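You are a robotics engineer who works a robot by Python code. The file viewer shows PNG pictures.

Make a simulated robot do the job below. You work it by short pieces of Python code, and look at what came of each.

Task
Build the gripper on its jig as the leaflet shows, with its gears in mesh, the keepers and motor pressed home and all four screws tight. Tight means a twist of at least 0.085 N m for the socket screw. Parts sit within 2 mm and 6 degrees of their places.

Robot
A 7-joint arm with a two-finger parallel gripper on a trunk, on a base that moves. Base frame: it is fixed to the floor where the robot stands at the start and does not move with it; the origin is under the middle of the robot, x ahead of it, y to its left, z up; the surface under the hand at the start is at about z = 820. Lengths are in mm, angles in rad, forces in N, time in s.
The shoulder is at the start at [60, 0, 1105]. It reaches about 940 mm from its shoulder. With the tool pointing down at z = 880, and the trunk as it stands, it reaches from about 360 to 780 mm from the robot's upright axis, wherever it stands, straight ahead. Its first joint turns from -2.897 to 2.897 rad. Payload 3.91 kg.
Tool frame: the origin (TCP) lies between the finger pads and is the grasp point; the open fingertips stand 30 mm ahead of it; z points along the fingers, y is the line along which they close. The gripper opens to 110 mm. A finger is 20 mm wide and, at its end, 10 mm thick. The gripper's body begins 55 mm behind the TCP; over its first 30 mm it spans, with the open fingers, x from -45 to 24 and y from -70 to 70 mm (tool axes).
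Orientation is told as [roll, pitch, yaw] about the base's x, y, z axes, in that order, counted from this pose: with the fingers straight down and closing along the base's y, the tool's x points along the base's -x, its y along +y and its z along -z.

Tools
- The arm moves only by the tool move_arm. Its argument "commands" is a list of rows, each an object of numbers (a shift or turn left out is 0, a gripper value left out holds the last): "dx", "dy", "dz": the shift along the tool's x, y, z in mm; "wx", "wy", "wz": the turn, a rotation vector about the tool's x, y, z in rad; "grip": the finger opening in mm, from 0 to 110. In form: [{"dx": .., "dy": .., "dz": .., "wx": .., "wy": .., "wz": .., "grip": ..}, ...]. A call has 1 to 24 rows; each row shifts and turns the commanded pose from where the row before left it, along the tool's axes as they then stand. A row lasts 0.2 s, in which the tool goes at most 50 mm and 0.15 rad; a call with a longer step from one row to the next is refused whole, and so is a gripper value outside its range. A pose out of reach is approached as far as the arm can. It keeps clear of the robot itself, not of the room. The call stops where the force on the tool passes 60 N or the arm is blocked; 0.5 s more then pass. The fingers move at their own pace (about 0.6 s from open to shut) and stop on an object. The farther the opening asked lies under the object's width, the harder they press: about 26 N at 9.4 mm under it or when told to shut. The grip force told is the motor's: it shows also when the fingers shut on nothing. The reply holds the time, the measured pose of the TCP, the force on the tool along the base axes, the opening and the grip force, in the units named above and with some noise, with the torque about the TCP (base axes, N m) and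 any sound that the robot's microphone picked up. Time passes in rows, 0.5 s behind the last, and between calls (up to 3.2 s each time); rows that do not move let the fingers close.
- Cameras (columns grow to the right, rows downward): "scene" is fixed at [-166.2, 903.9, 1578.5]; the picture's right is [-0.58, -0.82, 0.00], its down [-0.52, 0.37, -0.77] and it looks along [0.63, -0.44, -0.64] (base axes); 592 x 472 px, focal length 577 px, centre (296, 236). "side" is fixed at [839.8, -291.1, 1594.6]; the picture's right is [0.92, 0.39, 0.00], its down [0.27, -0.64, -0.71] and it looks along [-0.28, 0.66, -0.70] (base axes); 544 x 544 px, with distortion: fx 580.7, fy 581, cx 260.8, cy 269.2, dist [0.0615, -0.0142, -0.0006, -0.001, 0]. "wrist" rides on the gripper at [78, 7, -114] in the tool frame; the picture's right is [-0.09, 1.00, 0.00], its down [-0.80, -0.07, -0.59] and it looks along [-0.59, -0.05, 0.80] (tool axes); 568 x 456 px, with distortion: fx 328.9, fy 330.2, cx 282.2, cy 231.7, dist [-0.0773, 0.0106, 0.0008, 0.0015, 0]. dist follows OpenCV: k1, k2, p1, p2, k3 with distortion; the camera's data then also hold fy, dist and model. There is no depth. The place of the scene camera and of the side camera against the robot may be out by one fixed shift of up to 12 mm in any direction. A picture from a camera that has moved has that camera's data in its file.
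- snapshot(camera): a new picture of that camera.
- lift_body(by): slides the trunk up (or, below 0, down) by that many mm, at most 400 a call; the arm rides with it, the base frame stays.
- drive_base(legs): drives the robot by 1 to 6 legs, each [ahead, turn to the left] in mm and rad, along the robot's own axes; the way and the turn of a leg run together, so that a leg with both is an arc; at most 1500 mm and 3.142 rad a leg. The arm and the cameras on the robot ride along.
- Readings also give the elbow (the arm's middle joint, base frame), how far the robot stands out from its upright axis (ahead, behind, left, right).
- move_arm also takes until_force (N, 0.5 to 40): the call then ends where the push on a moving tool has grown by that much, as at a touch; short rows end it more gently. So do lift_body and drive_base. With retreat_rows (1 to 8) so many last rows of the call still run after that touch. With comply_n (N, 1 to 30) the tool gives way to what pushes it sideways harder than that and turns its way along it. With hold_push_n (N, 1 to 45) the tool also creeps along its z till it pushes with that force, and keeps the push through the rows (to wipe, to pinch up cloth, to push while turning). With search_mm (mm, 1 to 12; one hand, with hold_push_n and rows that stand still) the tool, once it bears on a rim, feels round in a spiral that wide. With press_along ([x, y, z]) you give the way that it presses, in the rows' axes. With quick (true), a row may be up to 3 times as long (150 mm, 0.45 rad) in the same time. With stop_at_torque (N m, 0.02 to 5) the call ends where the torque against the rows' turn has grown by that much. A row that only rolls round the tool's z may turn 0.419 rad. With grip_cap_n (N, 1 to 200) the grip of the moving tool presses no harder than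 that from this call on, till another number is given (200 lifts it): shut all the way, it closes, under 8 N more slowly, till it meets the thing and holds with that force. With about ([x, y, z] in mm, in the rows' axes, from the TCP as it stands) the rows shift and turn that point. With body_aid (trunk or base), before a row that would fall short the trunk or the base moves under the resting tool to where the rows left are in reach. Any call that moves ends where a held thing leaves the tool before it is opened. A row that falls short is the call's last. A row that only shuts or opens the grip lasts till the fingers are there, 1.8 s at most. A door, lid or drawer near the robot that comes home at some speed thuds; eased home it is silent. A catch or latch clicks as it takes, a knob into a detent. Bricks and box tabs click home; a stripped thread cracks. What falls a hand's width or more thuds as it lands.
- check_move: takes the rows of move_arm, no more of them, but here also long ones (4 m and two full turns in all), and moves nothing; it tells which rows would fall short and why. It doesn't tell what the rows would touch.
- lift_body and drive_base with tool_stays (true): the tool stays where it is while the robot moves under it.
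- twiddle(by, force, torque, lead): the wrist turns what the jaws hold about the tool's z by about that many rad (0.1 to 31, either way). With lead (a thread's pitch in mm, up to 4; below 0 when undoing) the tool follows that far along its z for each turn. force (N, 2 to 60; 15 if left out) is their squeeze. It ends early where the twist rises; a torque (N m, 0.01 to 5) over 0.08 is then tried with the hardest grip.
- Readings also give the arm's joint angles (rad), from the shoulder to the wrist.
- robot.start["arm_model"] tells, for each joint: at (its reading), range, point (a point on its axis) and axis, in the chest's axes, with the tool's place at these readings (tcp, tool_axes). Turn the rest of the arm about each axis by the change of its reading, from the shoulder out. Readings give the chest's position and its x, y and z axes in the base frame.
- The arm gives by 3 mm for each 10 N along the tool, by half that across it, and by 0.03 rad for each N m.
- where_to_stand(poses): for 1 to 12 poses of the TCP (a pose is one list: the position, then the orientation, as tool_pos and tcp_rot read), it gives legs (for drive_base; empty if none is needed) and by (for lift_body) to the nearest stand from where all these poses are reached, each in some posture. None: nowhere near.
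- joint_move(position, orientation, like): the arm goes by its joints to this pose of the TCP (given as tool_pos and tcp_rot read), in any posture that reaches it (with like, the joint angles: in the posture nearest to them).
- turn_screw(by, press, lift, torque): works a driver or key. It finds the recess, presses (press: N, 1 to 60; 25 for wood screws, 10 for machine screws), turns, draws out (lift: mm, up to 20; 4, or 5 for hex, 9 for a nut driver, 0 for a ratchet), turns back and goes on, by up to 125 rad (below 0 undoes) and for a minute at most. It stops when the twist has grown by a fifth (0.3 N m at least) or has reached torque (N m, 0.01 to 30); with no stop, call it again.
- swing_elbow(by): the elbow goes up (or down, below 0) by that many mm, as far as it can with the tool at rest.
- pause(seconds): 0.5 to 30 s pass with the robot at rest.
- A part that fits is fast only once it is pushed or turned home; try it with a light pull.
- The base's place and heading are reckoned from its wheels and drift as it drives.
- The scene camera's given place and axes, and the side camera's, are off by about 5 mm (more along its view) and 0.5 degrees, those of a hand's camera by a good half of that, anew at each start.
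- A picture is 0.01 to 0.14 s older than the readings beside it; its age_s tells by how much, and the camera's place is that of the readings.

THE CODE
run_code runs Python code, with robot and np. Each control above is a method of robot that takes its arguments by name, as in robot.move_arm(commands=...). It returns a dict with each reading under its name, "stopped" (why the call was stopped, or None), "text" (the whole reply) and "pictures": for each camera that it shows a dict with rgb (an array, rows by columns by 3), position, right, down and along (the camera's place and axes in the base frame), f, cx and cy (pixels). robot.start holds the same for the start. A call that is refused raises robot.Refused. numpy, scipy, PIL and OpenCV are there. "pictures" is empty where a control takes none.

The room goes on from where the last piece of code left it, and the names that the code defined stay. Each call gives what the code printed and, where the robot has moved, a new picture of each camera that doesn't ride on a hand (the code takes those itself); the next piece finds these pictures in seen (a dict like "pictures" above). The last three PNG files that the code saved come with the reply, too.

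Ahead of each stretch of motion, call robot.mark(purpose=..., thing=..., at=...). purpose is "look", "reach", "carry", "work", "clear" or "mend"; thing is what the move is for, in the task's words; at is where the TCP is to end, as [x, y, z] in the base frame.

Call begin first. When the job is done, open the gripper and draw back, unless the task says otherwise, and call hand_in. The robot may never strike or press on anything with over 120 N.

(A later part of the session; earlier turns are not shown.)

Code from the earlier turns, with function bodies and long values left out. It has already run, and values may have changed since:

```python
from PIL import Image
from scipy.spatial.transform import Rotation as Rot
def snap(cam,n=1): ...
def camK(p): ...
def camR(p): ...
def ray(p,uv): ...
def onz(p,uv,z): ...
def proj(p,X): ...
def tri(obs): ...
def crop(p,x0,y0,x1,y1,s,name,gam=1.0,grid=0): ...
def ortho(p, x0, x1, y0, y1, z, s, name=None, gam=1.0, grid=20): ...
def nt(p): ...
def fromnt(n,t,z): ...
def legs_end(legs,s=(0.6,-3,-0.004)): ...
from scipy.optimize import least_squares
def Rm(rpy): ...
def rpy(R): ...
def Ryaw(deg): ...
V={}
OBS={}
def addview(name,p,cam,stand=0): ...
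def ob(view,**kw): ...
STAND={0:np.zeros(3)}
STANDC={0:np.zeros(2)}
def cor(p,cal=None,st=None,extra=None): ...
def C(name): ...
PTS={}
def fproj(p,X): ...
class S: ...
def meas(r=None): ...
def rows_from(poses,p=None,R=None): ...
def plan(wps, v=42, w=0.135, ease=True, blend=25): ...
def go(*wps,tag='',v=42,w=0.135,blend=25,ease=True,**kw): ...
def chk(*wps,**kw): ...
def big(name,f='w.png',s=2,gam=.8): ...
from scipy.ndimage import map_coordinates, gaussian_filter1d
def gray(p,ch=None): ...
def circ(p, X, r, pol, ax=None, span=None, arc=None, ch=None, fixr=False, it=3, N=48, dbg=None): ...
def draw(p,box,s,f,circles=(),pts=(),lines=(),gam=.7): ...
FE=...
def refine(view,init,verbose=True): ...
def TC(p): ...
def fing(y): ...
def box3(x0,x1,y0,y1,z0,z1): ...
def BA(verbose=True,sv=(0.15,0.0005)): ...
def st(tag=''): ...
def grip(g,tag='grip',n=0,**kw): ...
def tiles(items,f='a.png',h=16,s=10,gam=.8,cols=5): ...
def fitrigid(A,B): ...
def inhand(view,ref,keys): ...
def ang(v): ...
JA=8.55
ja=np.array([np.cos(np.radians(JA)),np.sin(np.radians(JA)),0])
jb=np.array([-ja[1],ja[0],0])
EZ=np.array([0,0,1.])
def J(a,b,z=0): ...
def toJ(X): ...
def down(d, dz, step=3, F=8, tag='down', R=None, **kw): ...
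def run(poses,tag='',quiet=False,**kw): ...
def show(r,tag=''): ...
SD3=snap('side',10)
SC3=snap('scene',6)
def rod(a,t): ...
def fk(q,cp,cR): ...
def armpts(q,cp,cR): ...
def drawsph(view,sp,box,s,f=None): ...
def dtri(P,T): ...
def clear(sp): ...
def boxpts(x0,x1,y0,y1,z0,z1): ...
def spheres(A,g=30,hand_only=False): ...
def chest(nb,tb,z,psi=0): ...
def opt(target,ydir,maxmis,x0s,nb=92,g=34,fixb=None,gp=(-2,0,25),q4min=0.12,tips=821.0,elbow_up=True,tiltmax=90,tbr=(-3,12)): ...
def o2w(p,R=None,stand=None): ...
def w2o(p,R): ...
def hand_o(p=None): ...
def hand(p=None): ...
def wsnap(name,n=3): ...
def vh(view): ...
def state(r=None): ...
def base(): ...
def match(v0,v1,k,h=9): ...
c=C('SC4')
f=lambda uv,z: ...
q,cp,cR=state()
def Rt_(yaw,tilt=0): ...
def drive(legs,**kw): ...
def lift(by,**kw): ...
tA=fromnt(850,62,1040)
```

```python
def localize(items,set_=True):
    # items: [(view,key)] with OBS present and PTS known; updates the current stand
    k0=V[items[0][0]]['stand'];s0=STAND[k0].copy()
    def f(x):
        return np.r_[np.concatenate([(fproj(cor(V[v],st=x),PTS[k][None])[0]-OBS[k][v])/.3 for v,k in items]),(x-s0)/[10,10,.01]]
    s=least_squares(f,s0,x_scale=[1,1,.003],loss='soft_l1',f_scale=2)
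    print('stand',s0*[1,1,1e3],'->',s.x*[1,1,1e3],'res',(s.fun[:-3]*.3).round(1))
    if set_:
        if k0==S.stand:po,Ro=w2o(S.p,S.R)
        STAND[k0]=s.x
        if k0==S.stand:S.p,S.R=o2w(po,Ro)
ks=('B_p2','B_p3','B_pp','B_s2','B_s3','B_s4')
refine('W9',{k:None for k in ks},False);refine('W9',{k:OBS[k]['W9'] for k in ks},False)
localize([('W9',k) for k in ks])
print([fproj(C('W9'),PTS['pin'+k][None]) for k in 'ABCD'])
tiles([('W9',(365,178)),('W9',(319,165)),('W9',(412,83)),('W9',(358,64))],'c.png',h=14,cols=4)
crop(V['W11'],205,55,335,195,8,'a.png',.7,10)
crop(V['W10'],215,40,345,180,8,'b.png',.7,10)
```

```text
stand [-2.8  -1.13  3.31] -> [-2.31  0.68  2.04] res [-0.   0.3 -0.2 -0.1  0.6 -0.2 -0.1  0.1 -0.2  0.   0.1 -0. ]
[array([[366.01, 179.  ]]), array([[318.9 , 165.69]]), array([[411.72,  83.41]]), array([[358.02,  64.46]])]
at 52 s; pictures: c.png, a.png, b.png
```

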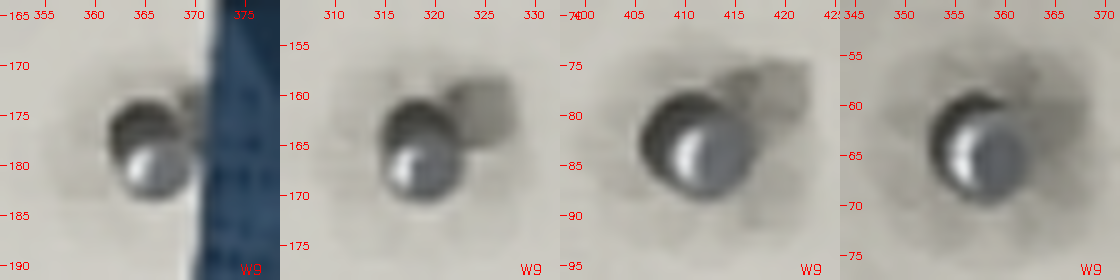

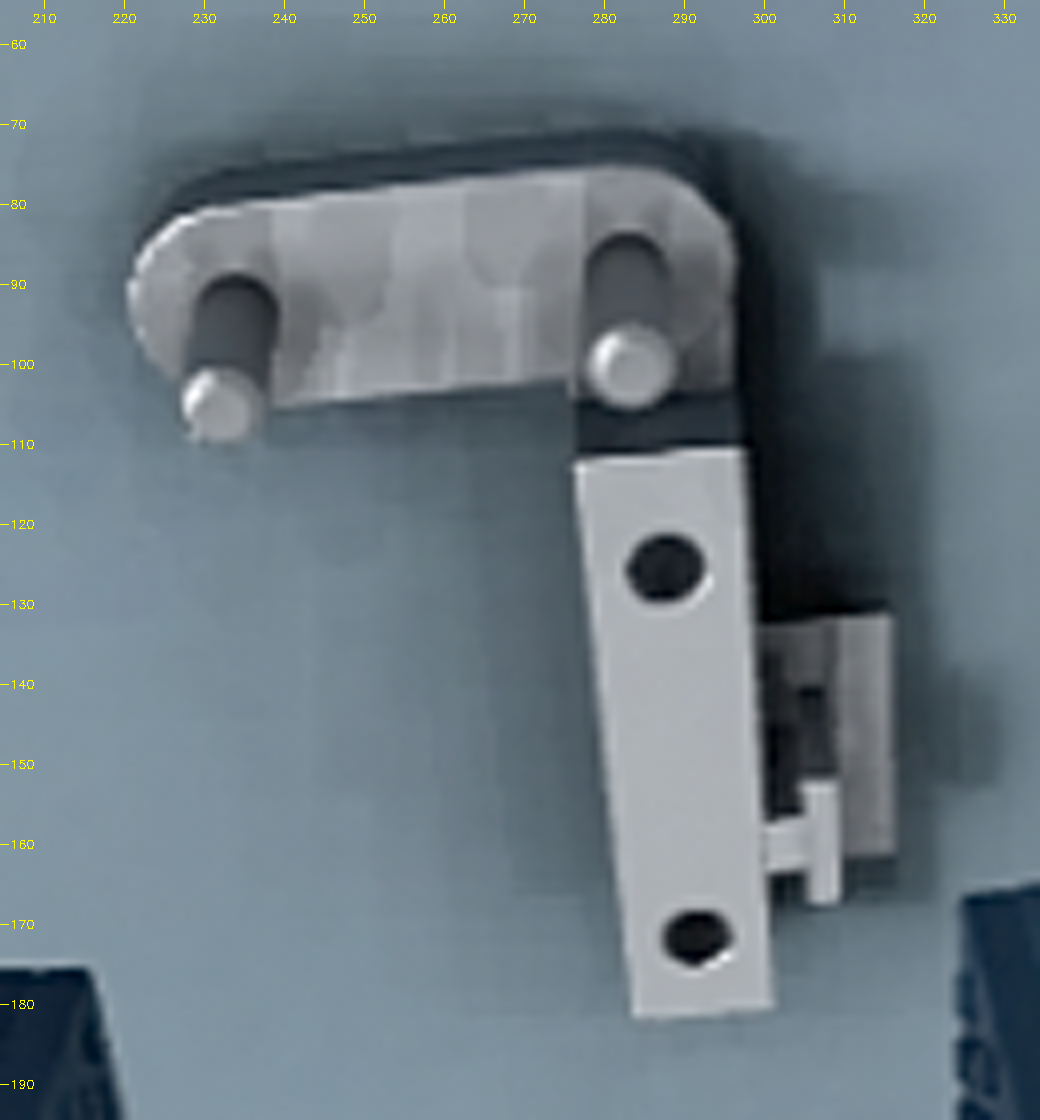

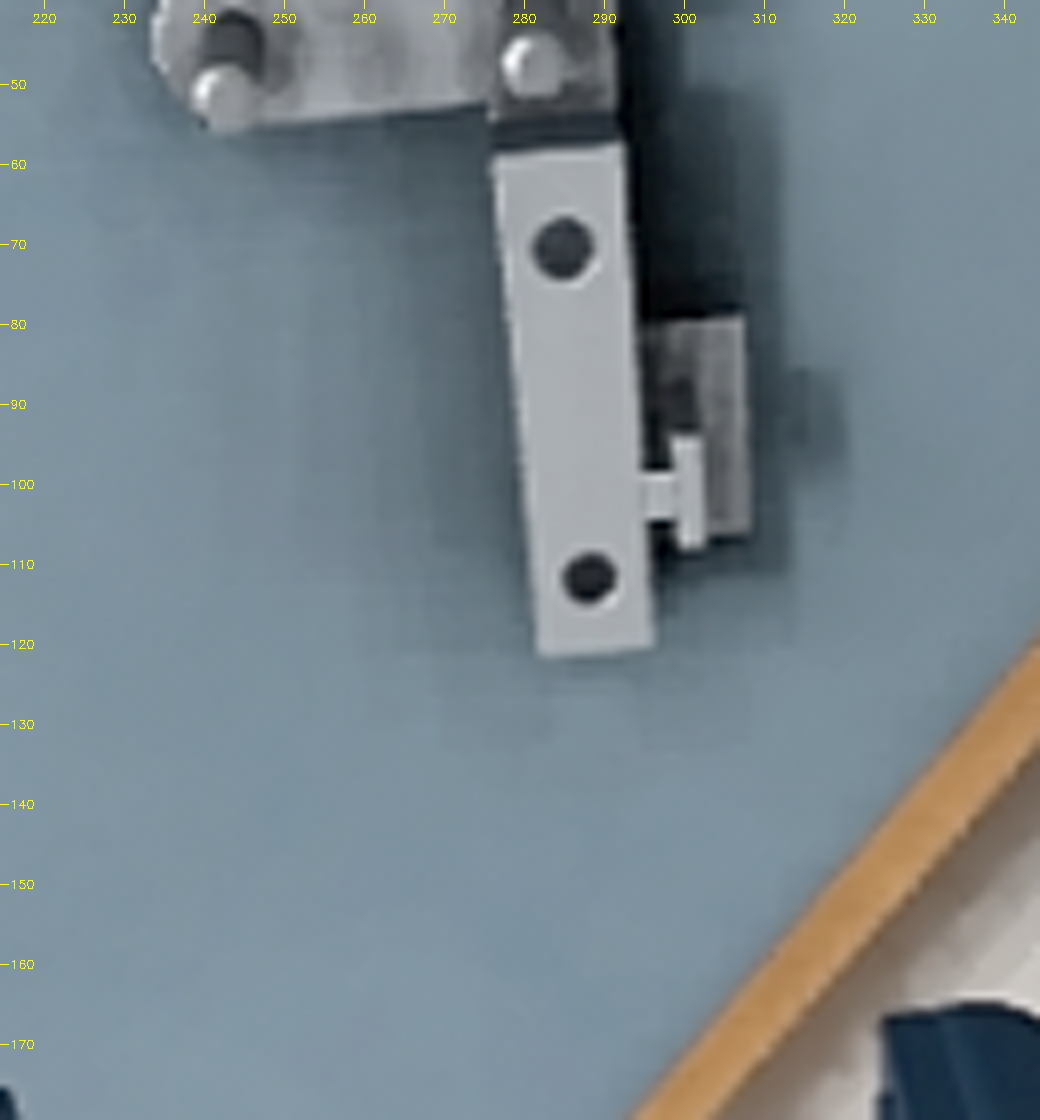

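```python
ob('W9',pinA=(365.7,178.5),pinB=(318.7,165.5),pinC=(411.2,83.1),pinD=(357.6,64.4))
localize([('W9',k) for k in ks+('pinA','pinB','pinC','pinD')])
fa={'h1':((284.8,70.5),(287.8,125.5)),'h2':((288.1,111.6),(291.6,171.5)),'pi':((281.2,47.7),(283.5,100.3)),'po':((242.1,51.7),(232,105)),
'c1':((276,58.9),(276.2,112.1)),'c2':((292.5,57.4),(297.7,110.5)),'c3':((281.8,121.5),(283.7,181.8)),'c4':((296.2,120.3),(301.2,180.4)),
'r1':((302,93.6),(309.1,151.8)),'r2':((302.6,108),(309.7,167.5)),'r3':((298.4,93.9),(304.7,152.1)),'r4':((299,108.3),(305.3,167.8)),'n1':((298.6,98.2),(304.9,156.4)),'n2':((298.9,104.3),(305.1,163.5)),'l1':((307.4,78.8),(316,131)),'l2':((308.1,106),(316.2,161.3))}
FA={}
for k,(a,b) in fa.items():
    FA[k],e=tri([(C('W10'),a),(C('W11'),b)]);print(k,FA[k],e)
print(tri([(C('W11'),fa['h1'][1]),(C('SD3'),(404.8,442.7))]),tri([(C('W11'),fa['h2'][1]),(C('SD3'),(421,467.3))]))
for z in (836,838,840):
    a,b=onz(C('W11'),[fa['h1'][1],fa['h2'][1]],z);print(z,np.linalg.norm(a-b),ang(b-a))
```

```text
stand [-2.31  0.68  2.04] -> [-2.2   0.71  1.22] res [-0.2  0.2 -0.3 -0.2  0.5 -0.2 -0.4  0.1 -0.3  0.1 -0.  -0.   0.3  0.4  0.1  0.1  0.4  0.1  0.2 -0.1]
h1 [857.72 176.31 826.38] [array([ 0.68, -0.06]), array([-0.87,  0.07])]
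h2 [887.09 148.2  827.58] [array([ 0.59, -0.05]), array([-0.74,  0.06])]
pi [840.67 190.7  832.22] [array([ 0.79, -0.06]), array([-1.03,  0.07])]
po [817.62 164.85 828.99] [array([0.56, 0.14]), array([-0.74, -0.16])]
c1 [844.96 178.62 825.61] [array([ 0.58, -0.01]), array([-0.75,  0.01])]
c2 [854.72 189.86 827.57] [array([ 0.64, -0.09]), array([-0.82,  0.11])]
c3 [890.25 135.09 825.91] [array([ 0.58, -0.03]), array([-0.72,  0.03])]
c4 [900.37 145.76 826.05] [array([ 0.44, -0.05]), array([-0.55,  0.06])]
r1 [884.21 171.13 828.32] [array([ 0.53, -0.09]), array([-0.67,  0.1 ])]
r2 [895.16 160.67 827.99] [array([ 0.57, -0.09]), array([-0.71,  0.1 ])]
r3 [881.94 168.61 828.08] [array([ 0.59, -0.09]), array([-0.74,  0.1 ])]
r4 [892.82 158.03 827.74] [array([ 0.61, -0.09]), array([-0.77,  0.1 ])]
n1 [885.79 164.98 826.26] [array([ 0.61, -0.09]), array([-0.77,  0.1 ])]
n2 [889.73 161.06 827.88] [array([ 0.56, -0.08]), array([-0.7 ,  0.09])]
l1 [884.57 180.19 810.06] [array([ 0.67, -0.15]), array([-0.85,  0.18])]
l2 [905.   160.27 810.87] [array([ 0.61, -0.12]), array([-0.76,  0.14])]
(array([853.18, 181.36, 837.5 ]), [array([-0.42, -0.19]), array([ 0.23, -0.02])]) (array([881.89, 153.83, 837.06]), [array([-0.35, -0.15]), array([ 0.21, -0.03])])
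836 39.712530288966086 -43.81109524522663
838 39.31843830148651 -43.81109524522651
840 38.9243463140069 -43.81109524522659
at 52 s; pictures: none, as the robot has not moved
```

```python
for v,i in(('W10',0),('W11',1)):
    c=C(v);zs={'pi':840,'po':840,'l1':823,'l2':823}
    FA={k:onz(c,fa[k][i],zs.get(k,836)) for k in fa}
    u=FA['h2']-FA['h1'];u/=np.linalg.norm(u);w=np.cross(EZ,u)
    print(v,FA['h1'],FA['h2'],{k:tuple(np.round([(X-FA['h1'])@u,(X-FA['h1'])@w],1).tolist()) for k,X in FA.items()})
for z in(826,828):print([((X-FA['h1'])@u,(X-FA['h1'])@w) for X in onz(c,[(282.8,88.8),(233.8,93.8)],z)])
```

```text
W10 [854.53 178.65 836.  ] [883.45 151.   836.  ] {'h1': (0.0, 0.0), 'h2': (40.0, 0.0), 'pi': (-21.0, -1.4), 'po': (-21.1, -34.5), 'c1': (-10.8, -6.8), 'c2': (-10.7, 7.5), 'c3': (50.1, -7.0), 'c4': (50.1, 7.3), 'r1': (23.0, 14.3), 'r2': (37.6, 14.2), 'r3': (23.0, 10.9), 'r4': (37.6, 10.7), 'n1': (27.2, 10.9), 'n2': (33.4, 10.9), 'l1': (15.1, 20.5), 'l2': (42.8, 20.3)}
W11 [854.13 180.8  836.  ] [882.78 153.31 836.  ] {'h1': (0.0, 0.0), 'h2': (39.7, -0.0), 'pi': (-20.4, -1.3), 'po': (-20.6, -34.3), 'c1': (-10.7, -6.9), 'c2': (-10.4, 7.3), 'c3': (49.3, -6.9), 'c4': (49.3, 7.0), 'r1': (22.9, 13.9), 'r2': (37.3, 14.0), 'r3': (22.9, 10.7), 'r4': (37.2, 10.6), 'n1': (26.7, 10.7), 'n2': (33.2, 10.6), 'l1': (14.2, 20.2), 'l2': (41.7, 20.1)}
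[(np.float64(-21.490605469669067), np.float64(-1.414862368588195)), (np.float64(-21.37907505297719), np.float64(-34.15583064370659))]
[(np.float64(-22.41718407695495), np.float64(-1.3758841289640127)), (np.float64(-22.30670812500607), np.float64(-33.80730279668909))]
at 52 s; pictures: none, as the robot has not moved
```

```python
for i in range(3):
    r=robot.snapshot(camera='wrist');p=r['pictures']['wrist'];print(r['taken'],p['position'],p['age_s'],p['right'])
wsnap('W12');print(V['W11']['position'],V['W12']['position'],V['W11']['age_s'])
for v in('W11','W12'):
    c=C(v);print([circ(c,onz(c,uv,836),3.5,-1) for uv in(fa['h1'][1],fa['h2'][1])])
print(S.last['text'])
A=armpts(*state());print(A['tcp'],hand()[0])
```

```text
[ 767.2  262.7 1043. ] 0.083 [0.76 0.65 0.02]
 [ 767.2  262.7 1043. ] 0.083 [0.76 0.65 0.02]
 [ 767.2  262.7 1043. ] 0.083 [0.76 0.65 0.02]
[ 767.2  262.7 1043. ] [ 767.2  262.7 1043. ] 0.083
[(array([854.13, 180.67, 836.  ]), np.float64(3.352972526441838), np.float64(0.06534301486190004)), (array([882.89, 153.15, 836.  ]), np.float64(3.32101415837568), np.float64(0.07672308999428704))]
[(array([854.13, 180.68, 836.  ]), np.float64(3.3555590397145165), np.float64(0.07184955088230399)), (array([882.89, 153.15, 836.  ]), np.float64(3.317378806981165), np.float64(0.07778788171018562))]
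t: 52.4
tool_pos: [834.7, 188.7, 947.0]
tcp_rot: [-0.001, -0.212, -0.771]
ft_force: [0.2, -1.0, 0.2]
ft_torque: [0.0, 0.0, 0.01]
opening: 49.9
grasp_force: 0.1
joint angles: [-0.143, 0.962, -0.424, 0.918, 0.204, 1.168, 0.766]
elbow: [455.8, 224.9, 1199.0]
trunk travel left (down, up): [-454.0, 156.0]
robot x, y, heading: [72.7, 135.3, 0.145]
stands out: [811.0, 254.0, 265.0, 258.0]
chest position: [73.5, 136.3, 1012.1]
chest axes: [[0.9891, 0.147, -0.0001], [-0.147, 0.9891, -0.0001], [0.0, 0.0001, 1.0]]
[831.17 190.75 948.73] [832.13 189.45 947.46]
at 52 s; pictures: none, as the robot has not moved
```

```python
LOG=[]
_show=show
def show(r,tag=''):
    _show(r,tag);LOG.append((r['t'],r['chest position'],r['robot x, y, heading'],r['tool_pos'],hand_o()[0],r['joint angles']))
h1=np.array([854.2,180.2,0]);aA=-43.8
def dirv(a):return np.array([np.cos(np.radians(a)),np.sin(np.radians(a)),0])
R=Rt_(aA,12);tip=h1+3.5*dirv(aA)+[0,0,825.2];tg=tip-30*R[:,2]
r=go((tg+[0,0,35],R,36),(tg,),v=30)
wsnap('W13');big('W13','a.png');c=C('W13')
print([circ(c,X+[0,0,836],3.4,-1) for X in(h1,h1+40*dirv(aA))]);base()
```

```text
t 53.8 pos [852.53 182.49 853.26] rot [ -0.18 -12.07 -44.07] err [ 0.3   0.39 -1.28] F [-0.9, 0.6, -0.5] T [0.01, 0.05, -0.01] open 35.9 0.1 
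[(array([854.78, 179.82, 836.  ]), np.float64(2.8068244496000188), np.float64(0.0707784667092532)), (array([883.17, 152.61, 836.  ]), np.float64(2.490414720297496), np.float64(0.18494209224625607))]
base n,t [ 90.99 124.37] z 1012.2 heading -0.02670906563069053 q [-0.11  1.12 -0.4   0.86  0.22  1.06  0.77]
at 54 s; pictures: scene, side, a.png
```

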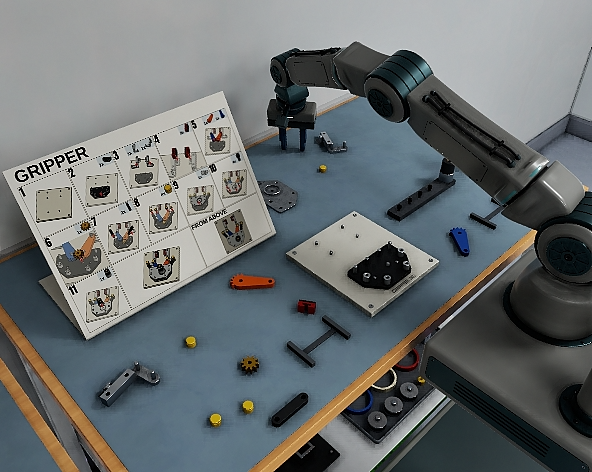

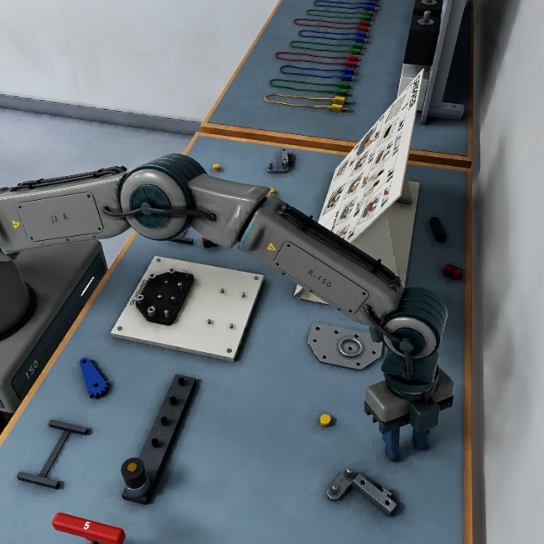

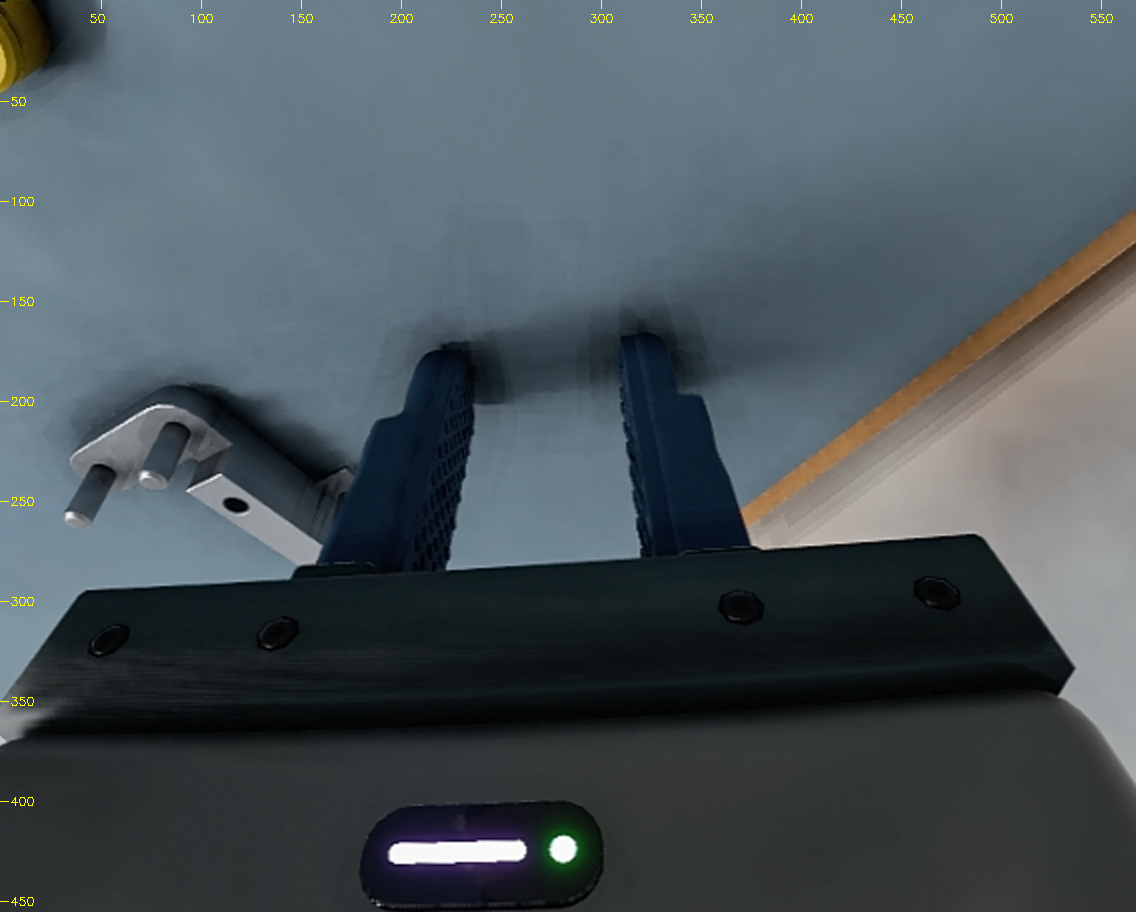

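```python
SD5=snap('side',4);addview('SD5',SD5,'side');SC5=snap('scene',4);addview('SC5',SC5,'scene')
a=draw(C('SD5'),(315,455,415,525),7,None);b=draw(C('W13'),(20,180,180,290),4,None)
Image.fromarray(np.hstack([a[:440],b])).save('a.png')
d=np.abs(SD5['rgb'].astype(int)-SD3['rgb']).sum(2);d2=np.abs(SC5['rgb'].astype(int)-SC3['rgb']).sum(2)
Image.fromarray(np.hstack([np.clip(d,0,255)[:472],np.clip(d2,0,255)]).astype(np.uint8)).save('b.png')
print(S.last['text'])
```

```text
t: 53.8
tool_pos: [853.6, 182.0, 853.3]
tcp_rot: [-0.001, -0.21, -0.771]
ft_force: [-0.9, 0.6, -0.5]
ft_torque: [0.01, 0.05, -0.01]
opening: 35.9
grasp_force: 0.1
joint angles: [-0.106, 1.124, -0.396, 0.864, 0.223, 1.058, 0.773]
elbow: [480.9, 218.7, 1143.5]
joints allow a turn about the tool's z of: [2.443, -4.189]
trunk travel left (down, up): [-454.0, 156.0]
robot x, y, heading: [72.7, 135.3, 0.145]
stands out: [830.0, 254.0, 265.0, 258.0]
chest position: [73.5, 136.2, 1012.2]
chest axes: [[0.9891, 0.147, -0.0001], [-0.147, 0.9891, -0.0001], [0.0001, 0.0001, 1.0]]
at 54 s; pictures: a.png, b.png
```

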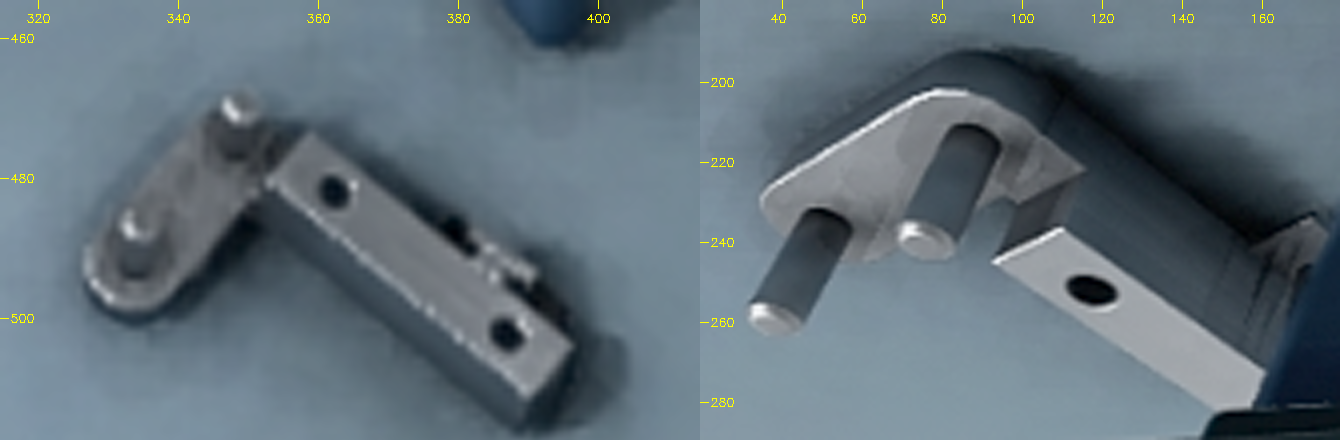

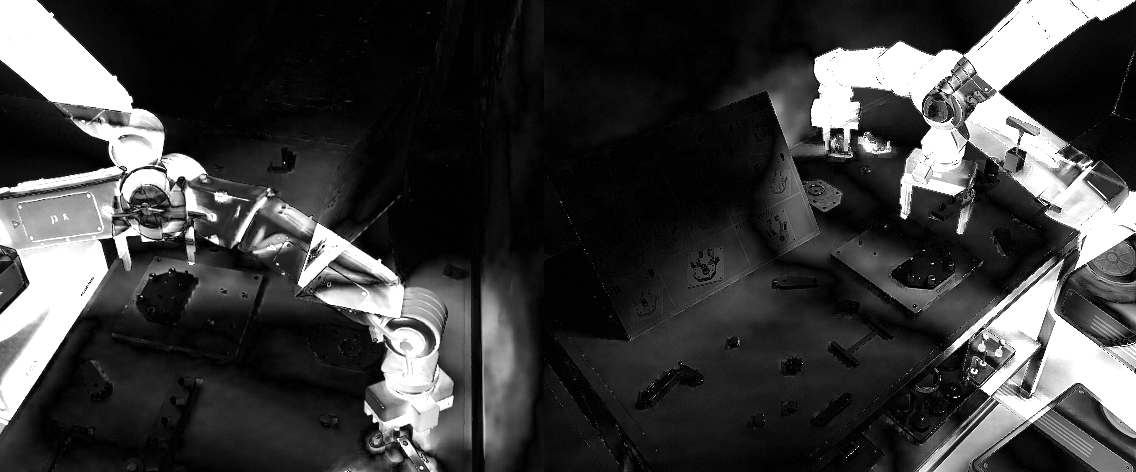

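```python
for a,b in(((362.1,481.9),(117.5,252)),((348.4,470),(75.8,239.6)),((333.7,486.4),(38.5,259))):
    print(tri([(C('SD5'),a),(C('W13'),b)]))
c=C('SD5');H=[circ(c,onz(c,uv,836),3.4,-1)[0] for uv in((362.1,481.9),(386.9,502.2))];print(H,np.linalg.norm(H[1]-H[0]),ang(H[1]-H[0]))
c=C('W13');print(onz(c,(117.5,252),836),onz(c,[(110,236.3),(160,272),(92.5,245),(145,281)],836))
E=onz(c,[(110,236.3),(160,272),(92.5,245),(145,281)],836);print(ang(E[1]-E[0]),ang(E[3]-E[2]))
```

```text
(array([813.84, 101.13, 837.3 ]), [array([0.77, 0.19]), array([-1.97, -0.73])])
(array([792.65, 106.65, 843.58]), [array([1.03, 0.37]), array([-3.14, -1.12])])
(array([781.37,  76.65, 843.52]), [array([1.13, 0.5 ]), array([-3.3 , -1.03])])
[array([812.97, 101.57, 836.  ]), array([850.44,  87.59, 836.  ])] 39.98620102153894 -20.462139351364158
[815.19  99.26 836.  ] [[807.47 109.59 836.  ]
 [841.14  96.77 836.  ]
 [802.69  96.45 836.  ]
 [838.36  82.02 836.  ]]
-20.834086287389933 -22.018992364591554
at 54 s; pictures: none, as the robot has not moved
```

```python
h1=np.array([814,100.5,0]);aA=-20.8
R=Rt_(aA,12);tip=h1+3.5*dirv(aA)+[0,0,825.6];tg=tip-30*R[:,2]
robot.mark(purpose='mend',thing='right finger',at=list(tg))
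r=go((S.p+[0,0,42],),(tg+[0,0,42],R),v=30,blend=14)
wsnap('W14');big('W14','a.png');c=C('W14')
H=[circ(c,X+[0,0,836],3.4,-1,span=3) for X in(h1,h1+40*dirv(aA))];print(H,np.linalg.norm(H[1][0]-H[0][0]),ang(H[1][0]-H[0][0]))
```

```text
t 55.4 pos [812.86 103.42 896.94] rot [ -0.   -12.3  -20.93] err [ 1.42  1.95 -0.01] F [1.2, 0.4, 0.5] T [-0.02, 0.0, -0.03] open 35.9 0.0 
[(array([816.13, 100.79, 836.  ]), np.float64(3.4119717953738453), np.float64(0.058580477079319446)), (array([853.63,  86.81, 836.  ]), np.float64(3.4351607310083443), np.float64(0.05372504459763936))] 40.02207924164797 -20.454253141914965
at 55 s; pictures: scene, side, a.png
```

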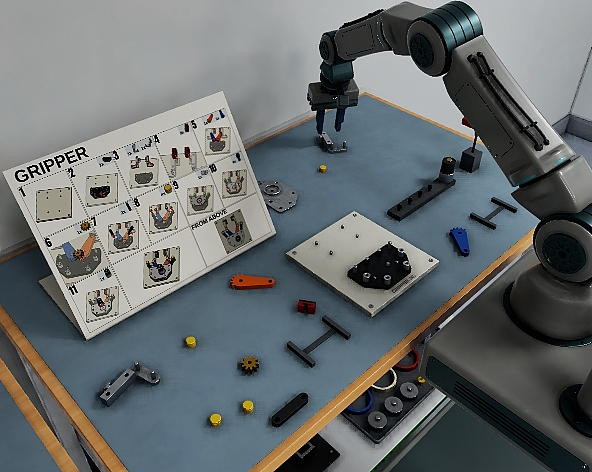

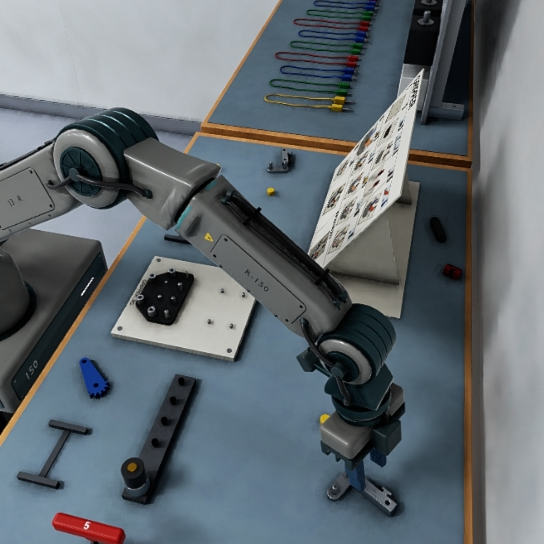

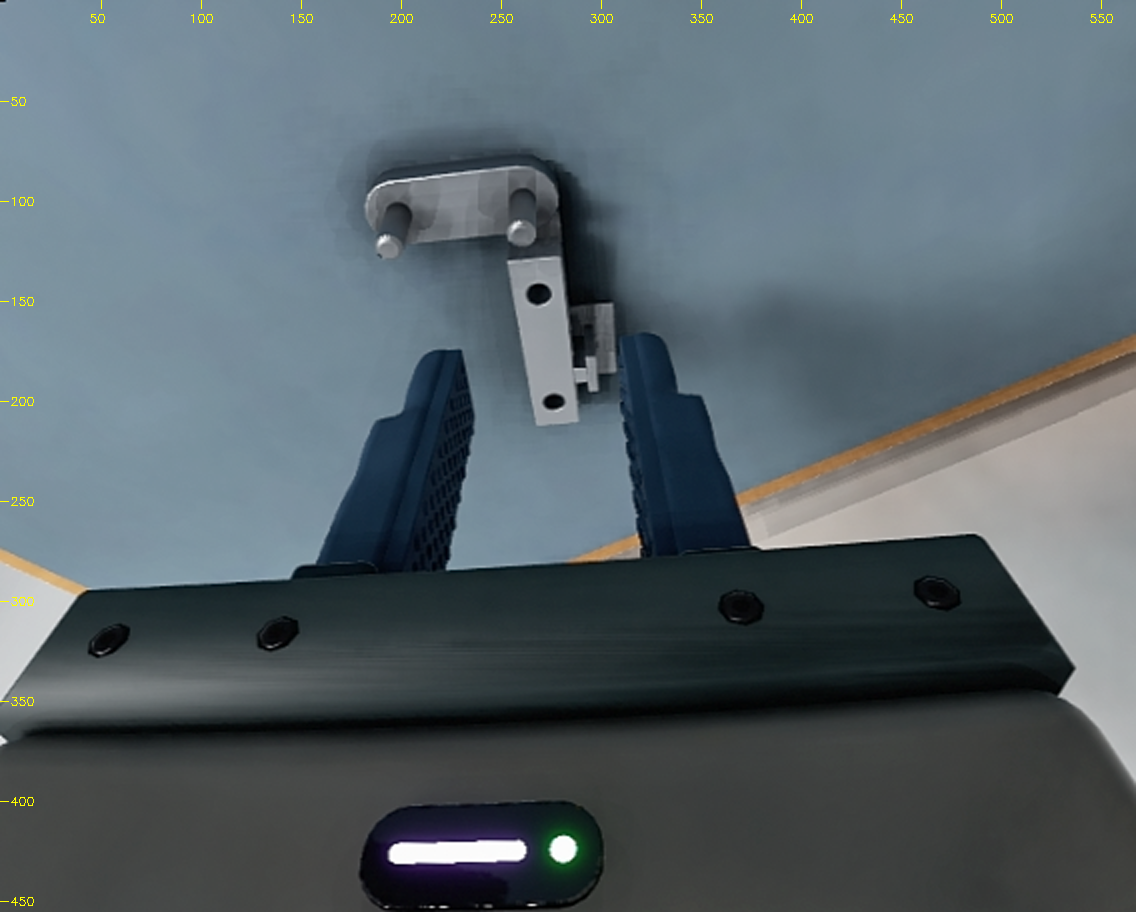

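```python
h1=H[0][0].copy();h1[2]=0;aA=-20.45
R=Rt_(aA,12);tip=h1+3.0*dirv(aA)+[0,0,825.8];tg=tip-30*R[:,2]+[-.6,-.8,0]
r=go((tg,R),v=15)
wsnap('W15');big('W15','a.png');c=C('W15')
H=[circ(c,X+[0,0,836],3.4,-1,span=3) for X in(h1,h1+40*dirv(aA))];print(H,np.linalg.norm(H[1][0]-H[0][0]),ang(H[1][0]-H[0][0]))
p,R=hand();print([(x[0]-p)@R for x in H])
```

```text
t 56.6 pos [814.19 104.23 853.99] rot [ -0.18 -12.26 -20.48] err [ 1.7   3.11 -1.15] F [-0.6, 0.0, 0.1] T [-0.02, 0.03, 0.01] open 35.9 0.0 
[(array([814.53, 100.94, 836.  ]), np.float64(3.4305887787482185), np.float64(0.04344072233610367)), (array([851.95,  87.1 , 836.  ]), np.float64(3.3486992097149875), np.float64(0.08689526925141086))] 39.90376972292267 -20.29251291104667
[array([ 2.39, -2.91, 17.9 ]), array([-36.6 ,  -2.75,  26.37])]
at 57 s; pictures: scene, side, a.png
```

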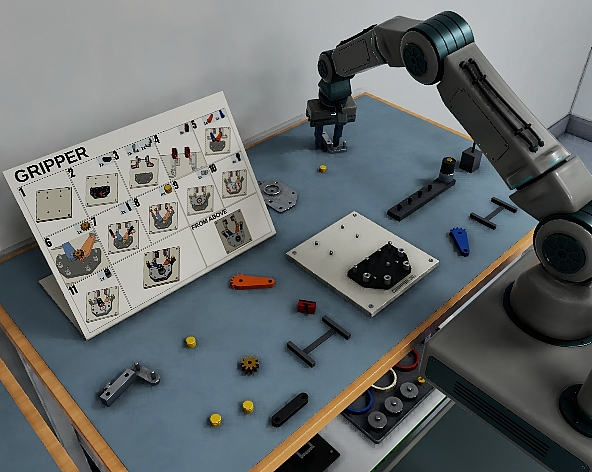

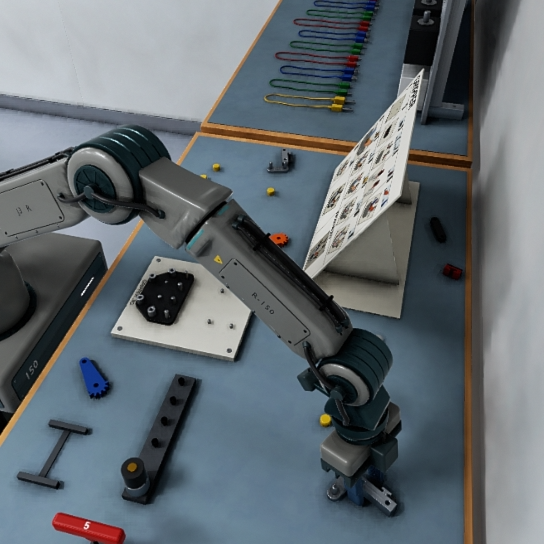

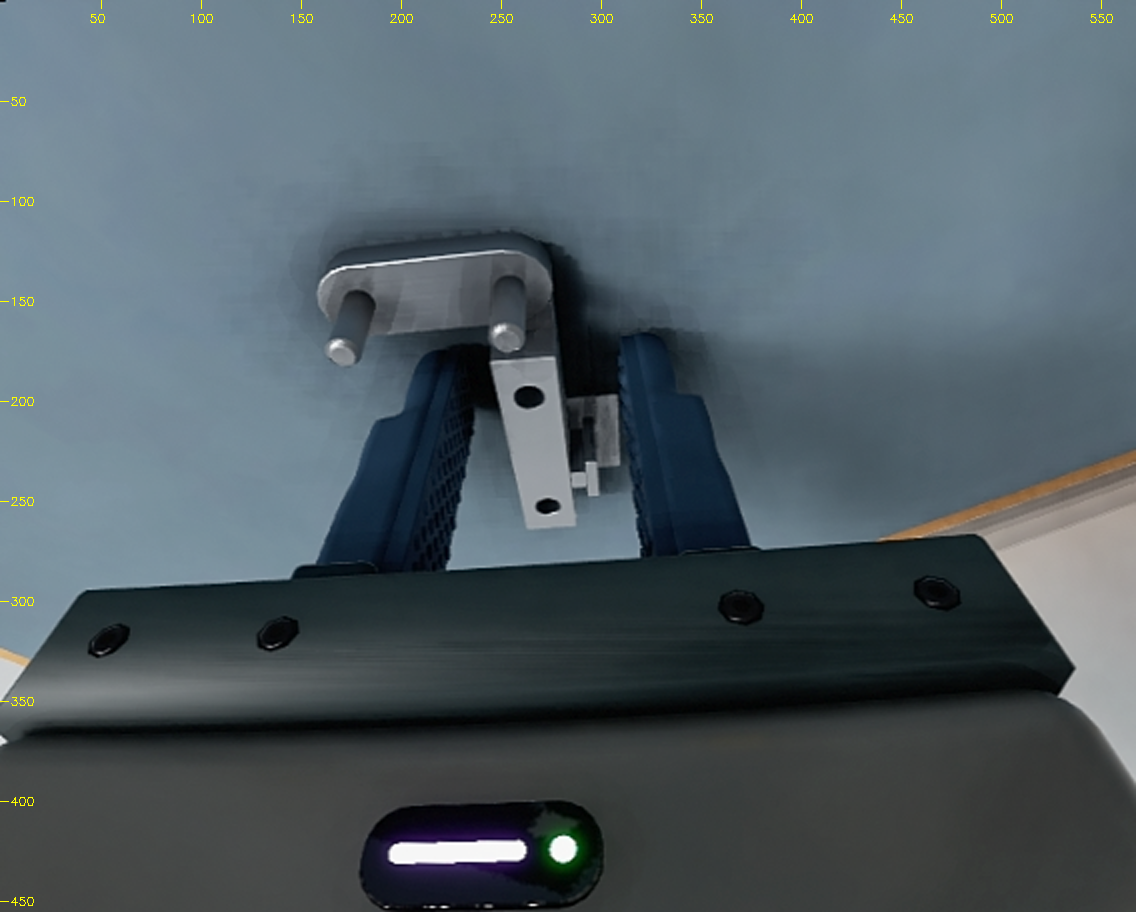

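```python
r=run([(S.p-2.8*S.R[:,1],S.R,None),(S.p-2.8*S.R[:,1],S.R,0)],'close')
wsnap('W16')
def fit_part(view,model,T0,zpri=.5,tilt=.01,verbose=True,manual=None):
    # model: {name:(local xyz, r, pol)}; T0=(R,t) local->tool first guess
    tc=TC(V[view]);R_,t_=T0;uv=[];L=[]
    for k,(X,r,pol) in model.items():
        Xn,rr,res=circ(tc,R_@X+t_,r,pol,ax=(R_[:,0],R_[:,1]),span=2.5);Xn,rr,res=circ(tc,Xn,r,pol,ax=(R_[:,0],R_[:,1]))
        if verbose:print('  ',k,Xn,'r %.2f res %.2f'%(rr,res))
        uv.append(fproj(tc,Xn[None])[0]);L.append(X)
    for X,u in(manual or []):L.append(X);uv.append(u)
    uv=np.array(uv,float);L=np.array(L,float)
    T=lambda x:(R_@Rot.from_rotvec(x[3:]).as_matrix(),t_+R_@x[:3])
    def f(x):
        R2,t2=T(x);return np.r_[((fproj(tc,L@R2.T+t2)-uv)/.2).ravel(),x[2]/zpri,x[3:5]/tilt]
    s=least_squares(f,np.zeros(6),loss='soft_l1',f_scale=2)
    print('in hand shift',s.x[:3],np.degrees(s.x[3:]),'res',(s.fun[:-3]*.2).round(1));return T(s.x)
FMOD={'h1':(np.array([0,0,16.]),3.4,-1),'h2':(np.array([40,0,16.]),3.4,-1)}
p,R=hand();Rz=rod(EZ,np.radians(-20.4));t0=R.T@(np.r_[H[0][0][:2],820]-vh('W15')[0]);t0[1]=0
TA=fit_part('W16',FMOD,(R.T@Rz,t0));print(TA)
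robot.mark(purpose='carry',thing='right finger',at=list(J(103,-38,866)))
def place_pose(T,pos,yaw):
    Rw=rod(EZ,np.radians(yaw));R=Rw@T[0].T;return np.array(pos)-R@T[1],R
pt,Rt=place_pose(TA,J(105.65,-37.75,831.5),JA);print(pt,np.degrees(rpy(Rt)))
r=go((S.p+[0,0,60],),(pt+[60,-10,70],Rt),(pt+[0,0,45],Rt),(pt+[0,0,16],Rt),v=40)
wsnap('W17');big('W17','a.png')
```

```text
close t 57.4 pos [812.48 100.39 855.19] rot [  0.05 -12.34 -20.63] err [0.97 1.89 0.05] F [0.5, 1.0, 0.6] T [-0.03, 0.01, -0.02] open 13.7 26.3 
   h1 [ 1.19 -0.06 18.15] r 3.51 res 0.05
   h2 [-37.84  -0.01  26.69] r 3.36 res 0.06
in hand shift [ 1.25 -0.09 -0.01] [ 0.    0.04 -0.13] res [-0. -0.  0.  0.]
(array([[-0.98,  0.  , -0.21],
       [ 0.  ,  1.  ,  0.  ],
       [ 0.21,  0.  , -0.98]]), array([ 4.61, -0.08, 33.8 ]))
[487.12 277.26 865.5 ] [  0.05 -12.38   8.46]
 t 60.4 pos [486.71 279.53 879.69] rot [  0.25 -12.69   8.34] err [-0.41  2.27 -1.81] F [0.0, 0.8, -0.5] T [-0.01, 0.0, 0.0] open 13.7 26.3
at 60 s; pictures: scene, side, a.png
```

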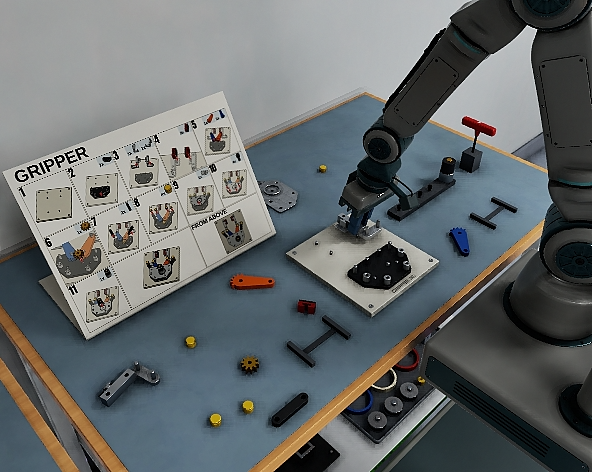

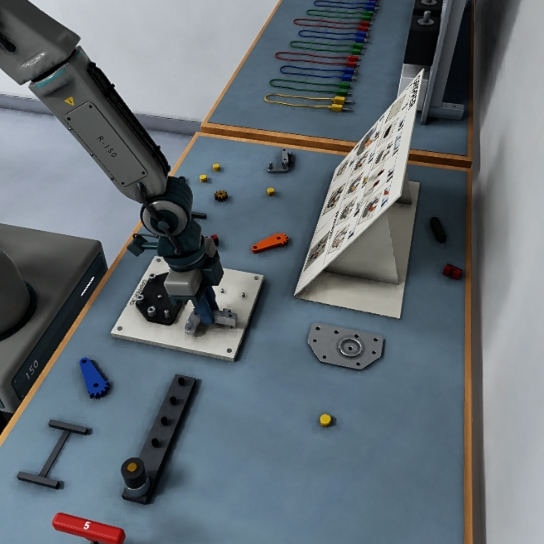

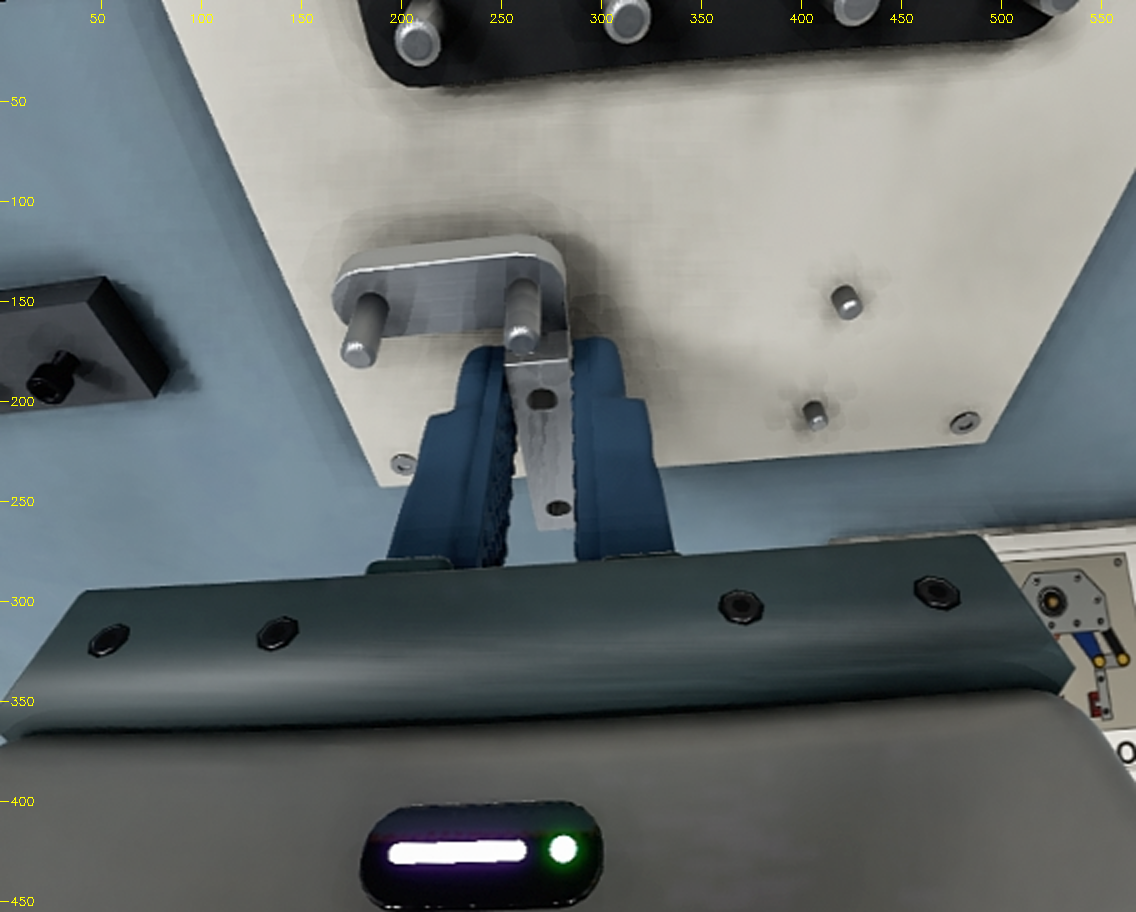

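```python
def cylpts(X,prof,n=24):
    a=np.linspace(0,2*np.pi,n,endpoint=False);return np.vstack([np.array(X)+np.c_[r*np.cos(a),r*np.sin(a),np.full(n,z)] for z,r in prof])
def sil(p,P3,pol=-1,sp=3.,ch=None,uv0=None,X=None,mask=None):
    # 2D shift of the silhouette (convex hull of P3); pol=-1: darker inside
    from scipy.spatial import ConvexHull
    g=gray(p,ch);uv=fproj(p,P3);Hh=uv[ConvexHull(uv).vertices];Hh=np.vstack([Hh,Hh[:1]])
    s=np.r_[0,np.cumsum(np.linalg.norm(np.diff(Hh,axis=0),axis=1))];t=np.linspace(0,s[-1],60,endpoint=False)
    I=lambda t:np.c_[np.interp(t%s[-1],s,Hh[:,0]),np.interp(t%s[-1],s,Hh[:,1])]
    Q=I(t);T=I(t+.7)-I(t-.7);N=np.c_[T[:,1],-T[:,0]];N/=np.linalg.norm(N,axis=1,keepdims=True)
    if ((Q-Q.mean(0))*N).sum()<0:N=-N
    if mask is not None:m=mask(Q,N);Q,N=Q[m],N[m]
    sh=np.zeros(2) if uv0 is None else np.array(uv0)-fproj(p,np.array(X)[None])[0]
    for it in range(4):
        rs=np.linspace(-sp,sp,41);U=Q[:,None]+sh+N[:,None]*rs[None,:,None]
        v=map_coordinates(g,[U[...,1].ravel(),U[...,0].ravel()],order=3,mode='nearest').reshape(len(Q),-1)
        d=gaussian_filter1d(v,max(1,.4/(rs[1]-rs[0])),axis=1,order=1,mode='nearest');d=np.abs(d) if pol==0 else -pol*d
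        j=d[:,1:-1].argmax(1)+1;w=np.maximum(d[np.arange(len(Q)),j],1e-6);w=np.minimum(w/np.median(w),1.2)
        f=lambda x:(rs[j]-N@x[:2]-x[2])*w
        r=least_squares(lambda x:np.r_[f(x),x[2]*.5],np.zeros(3),loss='cauchy',f_scale=.3);sh=sh+r.x[:2];sp=max(1.6,sp*.65)
    return sh,r.x[2],np.median(np.abs(f(r.x)))
JZ=831.4
def jigpin(view,k,uv0=None):
    c=C(view);X=PTS[k];P=cylpts([X[0],X[1],JZ],[(0,3),(5.3,3),(6.2,2.1)])
    sh,gr,res=sil(c,P,uv0=uv0,X=X);ob(view,**{k:fproj(c,X[None])[0]+sh});print(view,k,sh,'grow %.2f res %.2f'%(gr,res))
def fix(view,keys,sp=(2,2,1.),sr=.003,extra=()):
    p=V[view];tp,tR=vh(view);c=C(view);Rc=camR(c)
    X=np.array([PTS[k] for k in keys]+[e[0] for e in extra]);uv=np.array([OBS[k][view] for k in keys]+[e[1] for e in extra])
    def cam(x):
        Q=Rot.from_rotvec(x[3:]).as_matrix();q=dict(c);q['position']=tp+x[:3]+Q@(c['position']-tp);q['right'],q['down'],q['along']=Rc@Q.T;return q,Q
    s=least_squares(lambda x:np.r_[((fproj(cam(x)[0],X)-uv)/.3).ravel(),x[:3]/sp,x[3:]/sr],np.zeros(6),x_scale=[1,1,1,.003,.003,.003],loss='soft_l1',f_scale=2)
    q,Q=cam(s.x);print('fix',s.x[:3],np.degrees(s.x[3:]),'res',(s.fun[:-6]*.3).round(1));p['fix']=q;p['fixhand']=(tp+s.x[:3],Q@tR)
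    return p['fixhand']
FE.update(screwFR=(4.4,-1),screwFL=(4.4,-1),screwNR=(4.4,-1),screwNL=(4.4,-1))
jigpin('W17','pinC',(407.5,207.5));jigpin('W17','pinD',(423,150.5))
cs=refine('W17',dict(screwFR=(201.5,231.7),screwFL=(481.7,211.2),B_p4=(208.7,22),B_p3=(313.5,10)))
p,R=fix('W17',['pinC','pinD','screwFR','screwFL','B_p4','B_p3'])
TA=fit_part('W17',FMOD,TA)
def partJ(p,R,T,L):return toJ(p+(np.array(L,float)@T[0].T+T[1])@R.T)
print(partJ(p,R,TA,[[0,0,0],[40,0,0],[-21,-34,0]]),toJ(PTS['pinB']),toJ(PTS['pinA']))
crop(V['W17'],500,260,568,390,8,'a.png',.9)
```

```text
W17 pinC [4.88 0.52] grow 0.01 res 0.16
W17 pinD [6.2  0.96] grow 0.54 res 0.18
W17 screwFR [548.14 239.   831.63] r 5.23 res 0.09
W17 screwFL [521.47 412.88 831.33] r 4.32 res 0.16
W17 B_p4 [420.45 257.78 854.57] r 3.49 res 0.03
W17 B_p3 [415.41 289.85 854.93] r 3.52 res 0.03
fix [ 0.08 -2.83 -0.17] [-0.12  0.18 -0.13] res [ 0.2  0.  -0.4 -0.4 -0.2 -0.   0.2  0.  -0.3 -0.4  0.4  1.4]
   h1 [ 1.26 -0.09 18.15] r 3.48 res 0.10
   h2 [-37.89  -0.01  26.74] r 3.39 res 0.05
in hand shift [-0.08 -0.03  0.02] [ 0.   -0.07  0.04] res [ 0.  0. -0. -0.]
[[105.22 -38.24 845.55]
 [145.22 -38.35 845.68]
 [ 84.12 -72.18 845.43]] [105.64 -37.71 834.12] [145.7  -37.78 834.18]
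at 60 s; pictures: a.png
```

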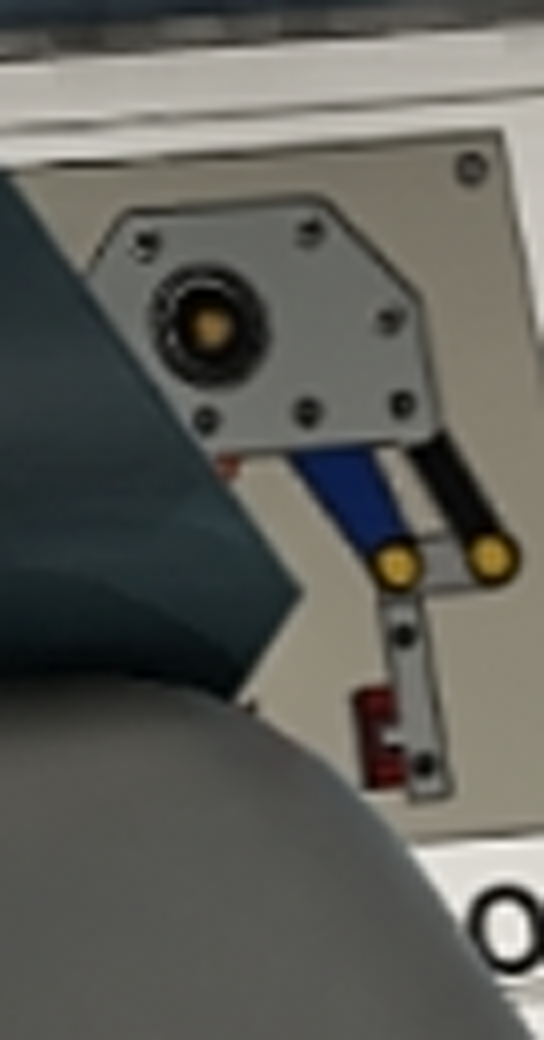

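```python
r=down(0.45*ja+0.5*jb,16.5,step=2.5,F=7)
wsnap('W18')
jigpin('W18','pinC',fproj(C('W18'),(PTS['pinC']+[0,2.8,0])[None])[0]);jigpin('W18','pinD',fproj(C('W18'),(PTS['pinD']+[0,2.8,0])[None])[0])
refine('W18',{k:fproj(C('W18'),(PTS[k]+[0,2.8,0])[None])[0] for k in('screwFR','screwFL','B_p4','B_p3')})
p,R=fix('W18',['pinC','pinD','screwFR','screwFL','B_p4','B_p3'])
TA=fit_part('W18',FMOD,TA);print(partJ(p,R,TA,[[0,0,0],[40,0,0],[-21,-34,0]]));big('W18','a.png')
```

```text
down t 62.5 pos [486.87 280.65 866.12] rot [  0.06 -12.64   8.34] err [-0.62  2.83  1.12] F [1.2, 0.0, 0.7] T [-0.07, 0.03, -0.02] open 13.7 25.7 STOP: stopped in row 7: the force on the tool changed by as much as was asked; the commanded pose now lies on the row's line, as far along as the tool got
W18 pinC [ 4.8  -0.72] grow 0.30 res 0.23
W18 pinD [ 6.2  -0.82] grow 0.62 res 0.23
W18 screwFR [546.83 239.54 831.63] r 5.28 res 0.03
W18 screwFL [520.09 411.5  831.33] r 4.35 res 0.14
W18 B_p4 [420.02 258.3  854.57] r 3.46 res 0.04
W18 B_p3 [415.07 290.05 854.93] r 3.47 res 0.02
fix [ 0.08 -3.15  0.96] [-0.02  0.24 -0.09] res [ 0.3 -0.3 -0.5 -0.2 -0.3 -0.   0.4  0.1 -0.2 -0.4  0.3  1.4]
   h1 [ 1.25 -0.09 18.13] r 3.47 res 0.10
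   h2 [-37.71   0.    26.63] r 3.41 res 0.06
in hand shift [ 0.03 -0.   -0.03] [ 0.    0.11 -0.  ] res [-0. -0.  0.  0.]
[[105.47 -37.51 833.08]
 [145.47 -37.62 833.07]
 [ 84.38 -71.45 833.07]]
at 63 s; pictures: scene, side, a.png
```

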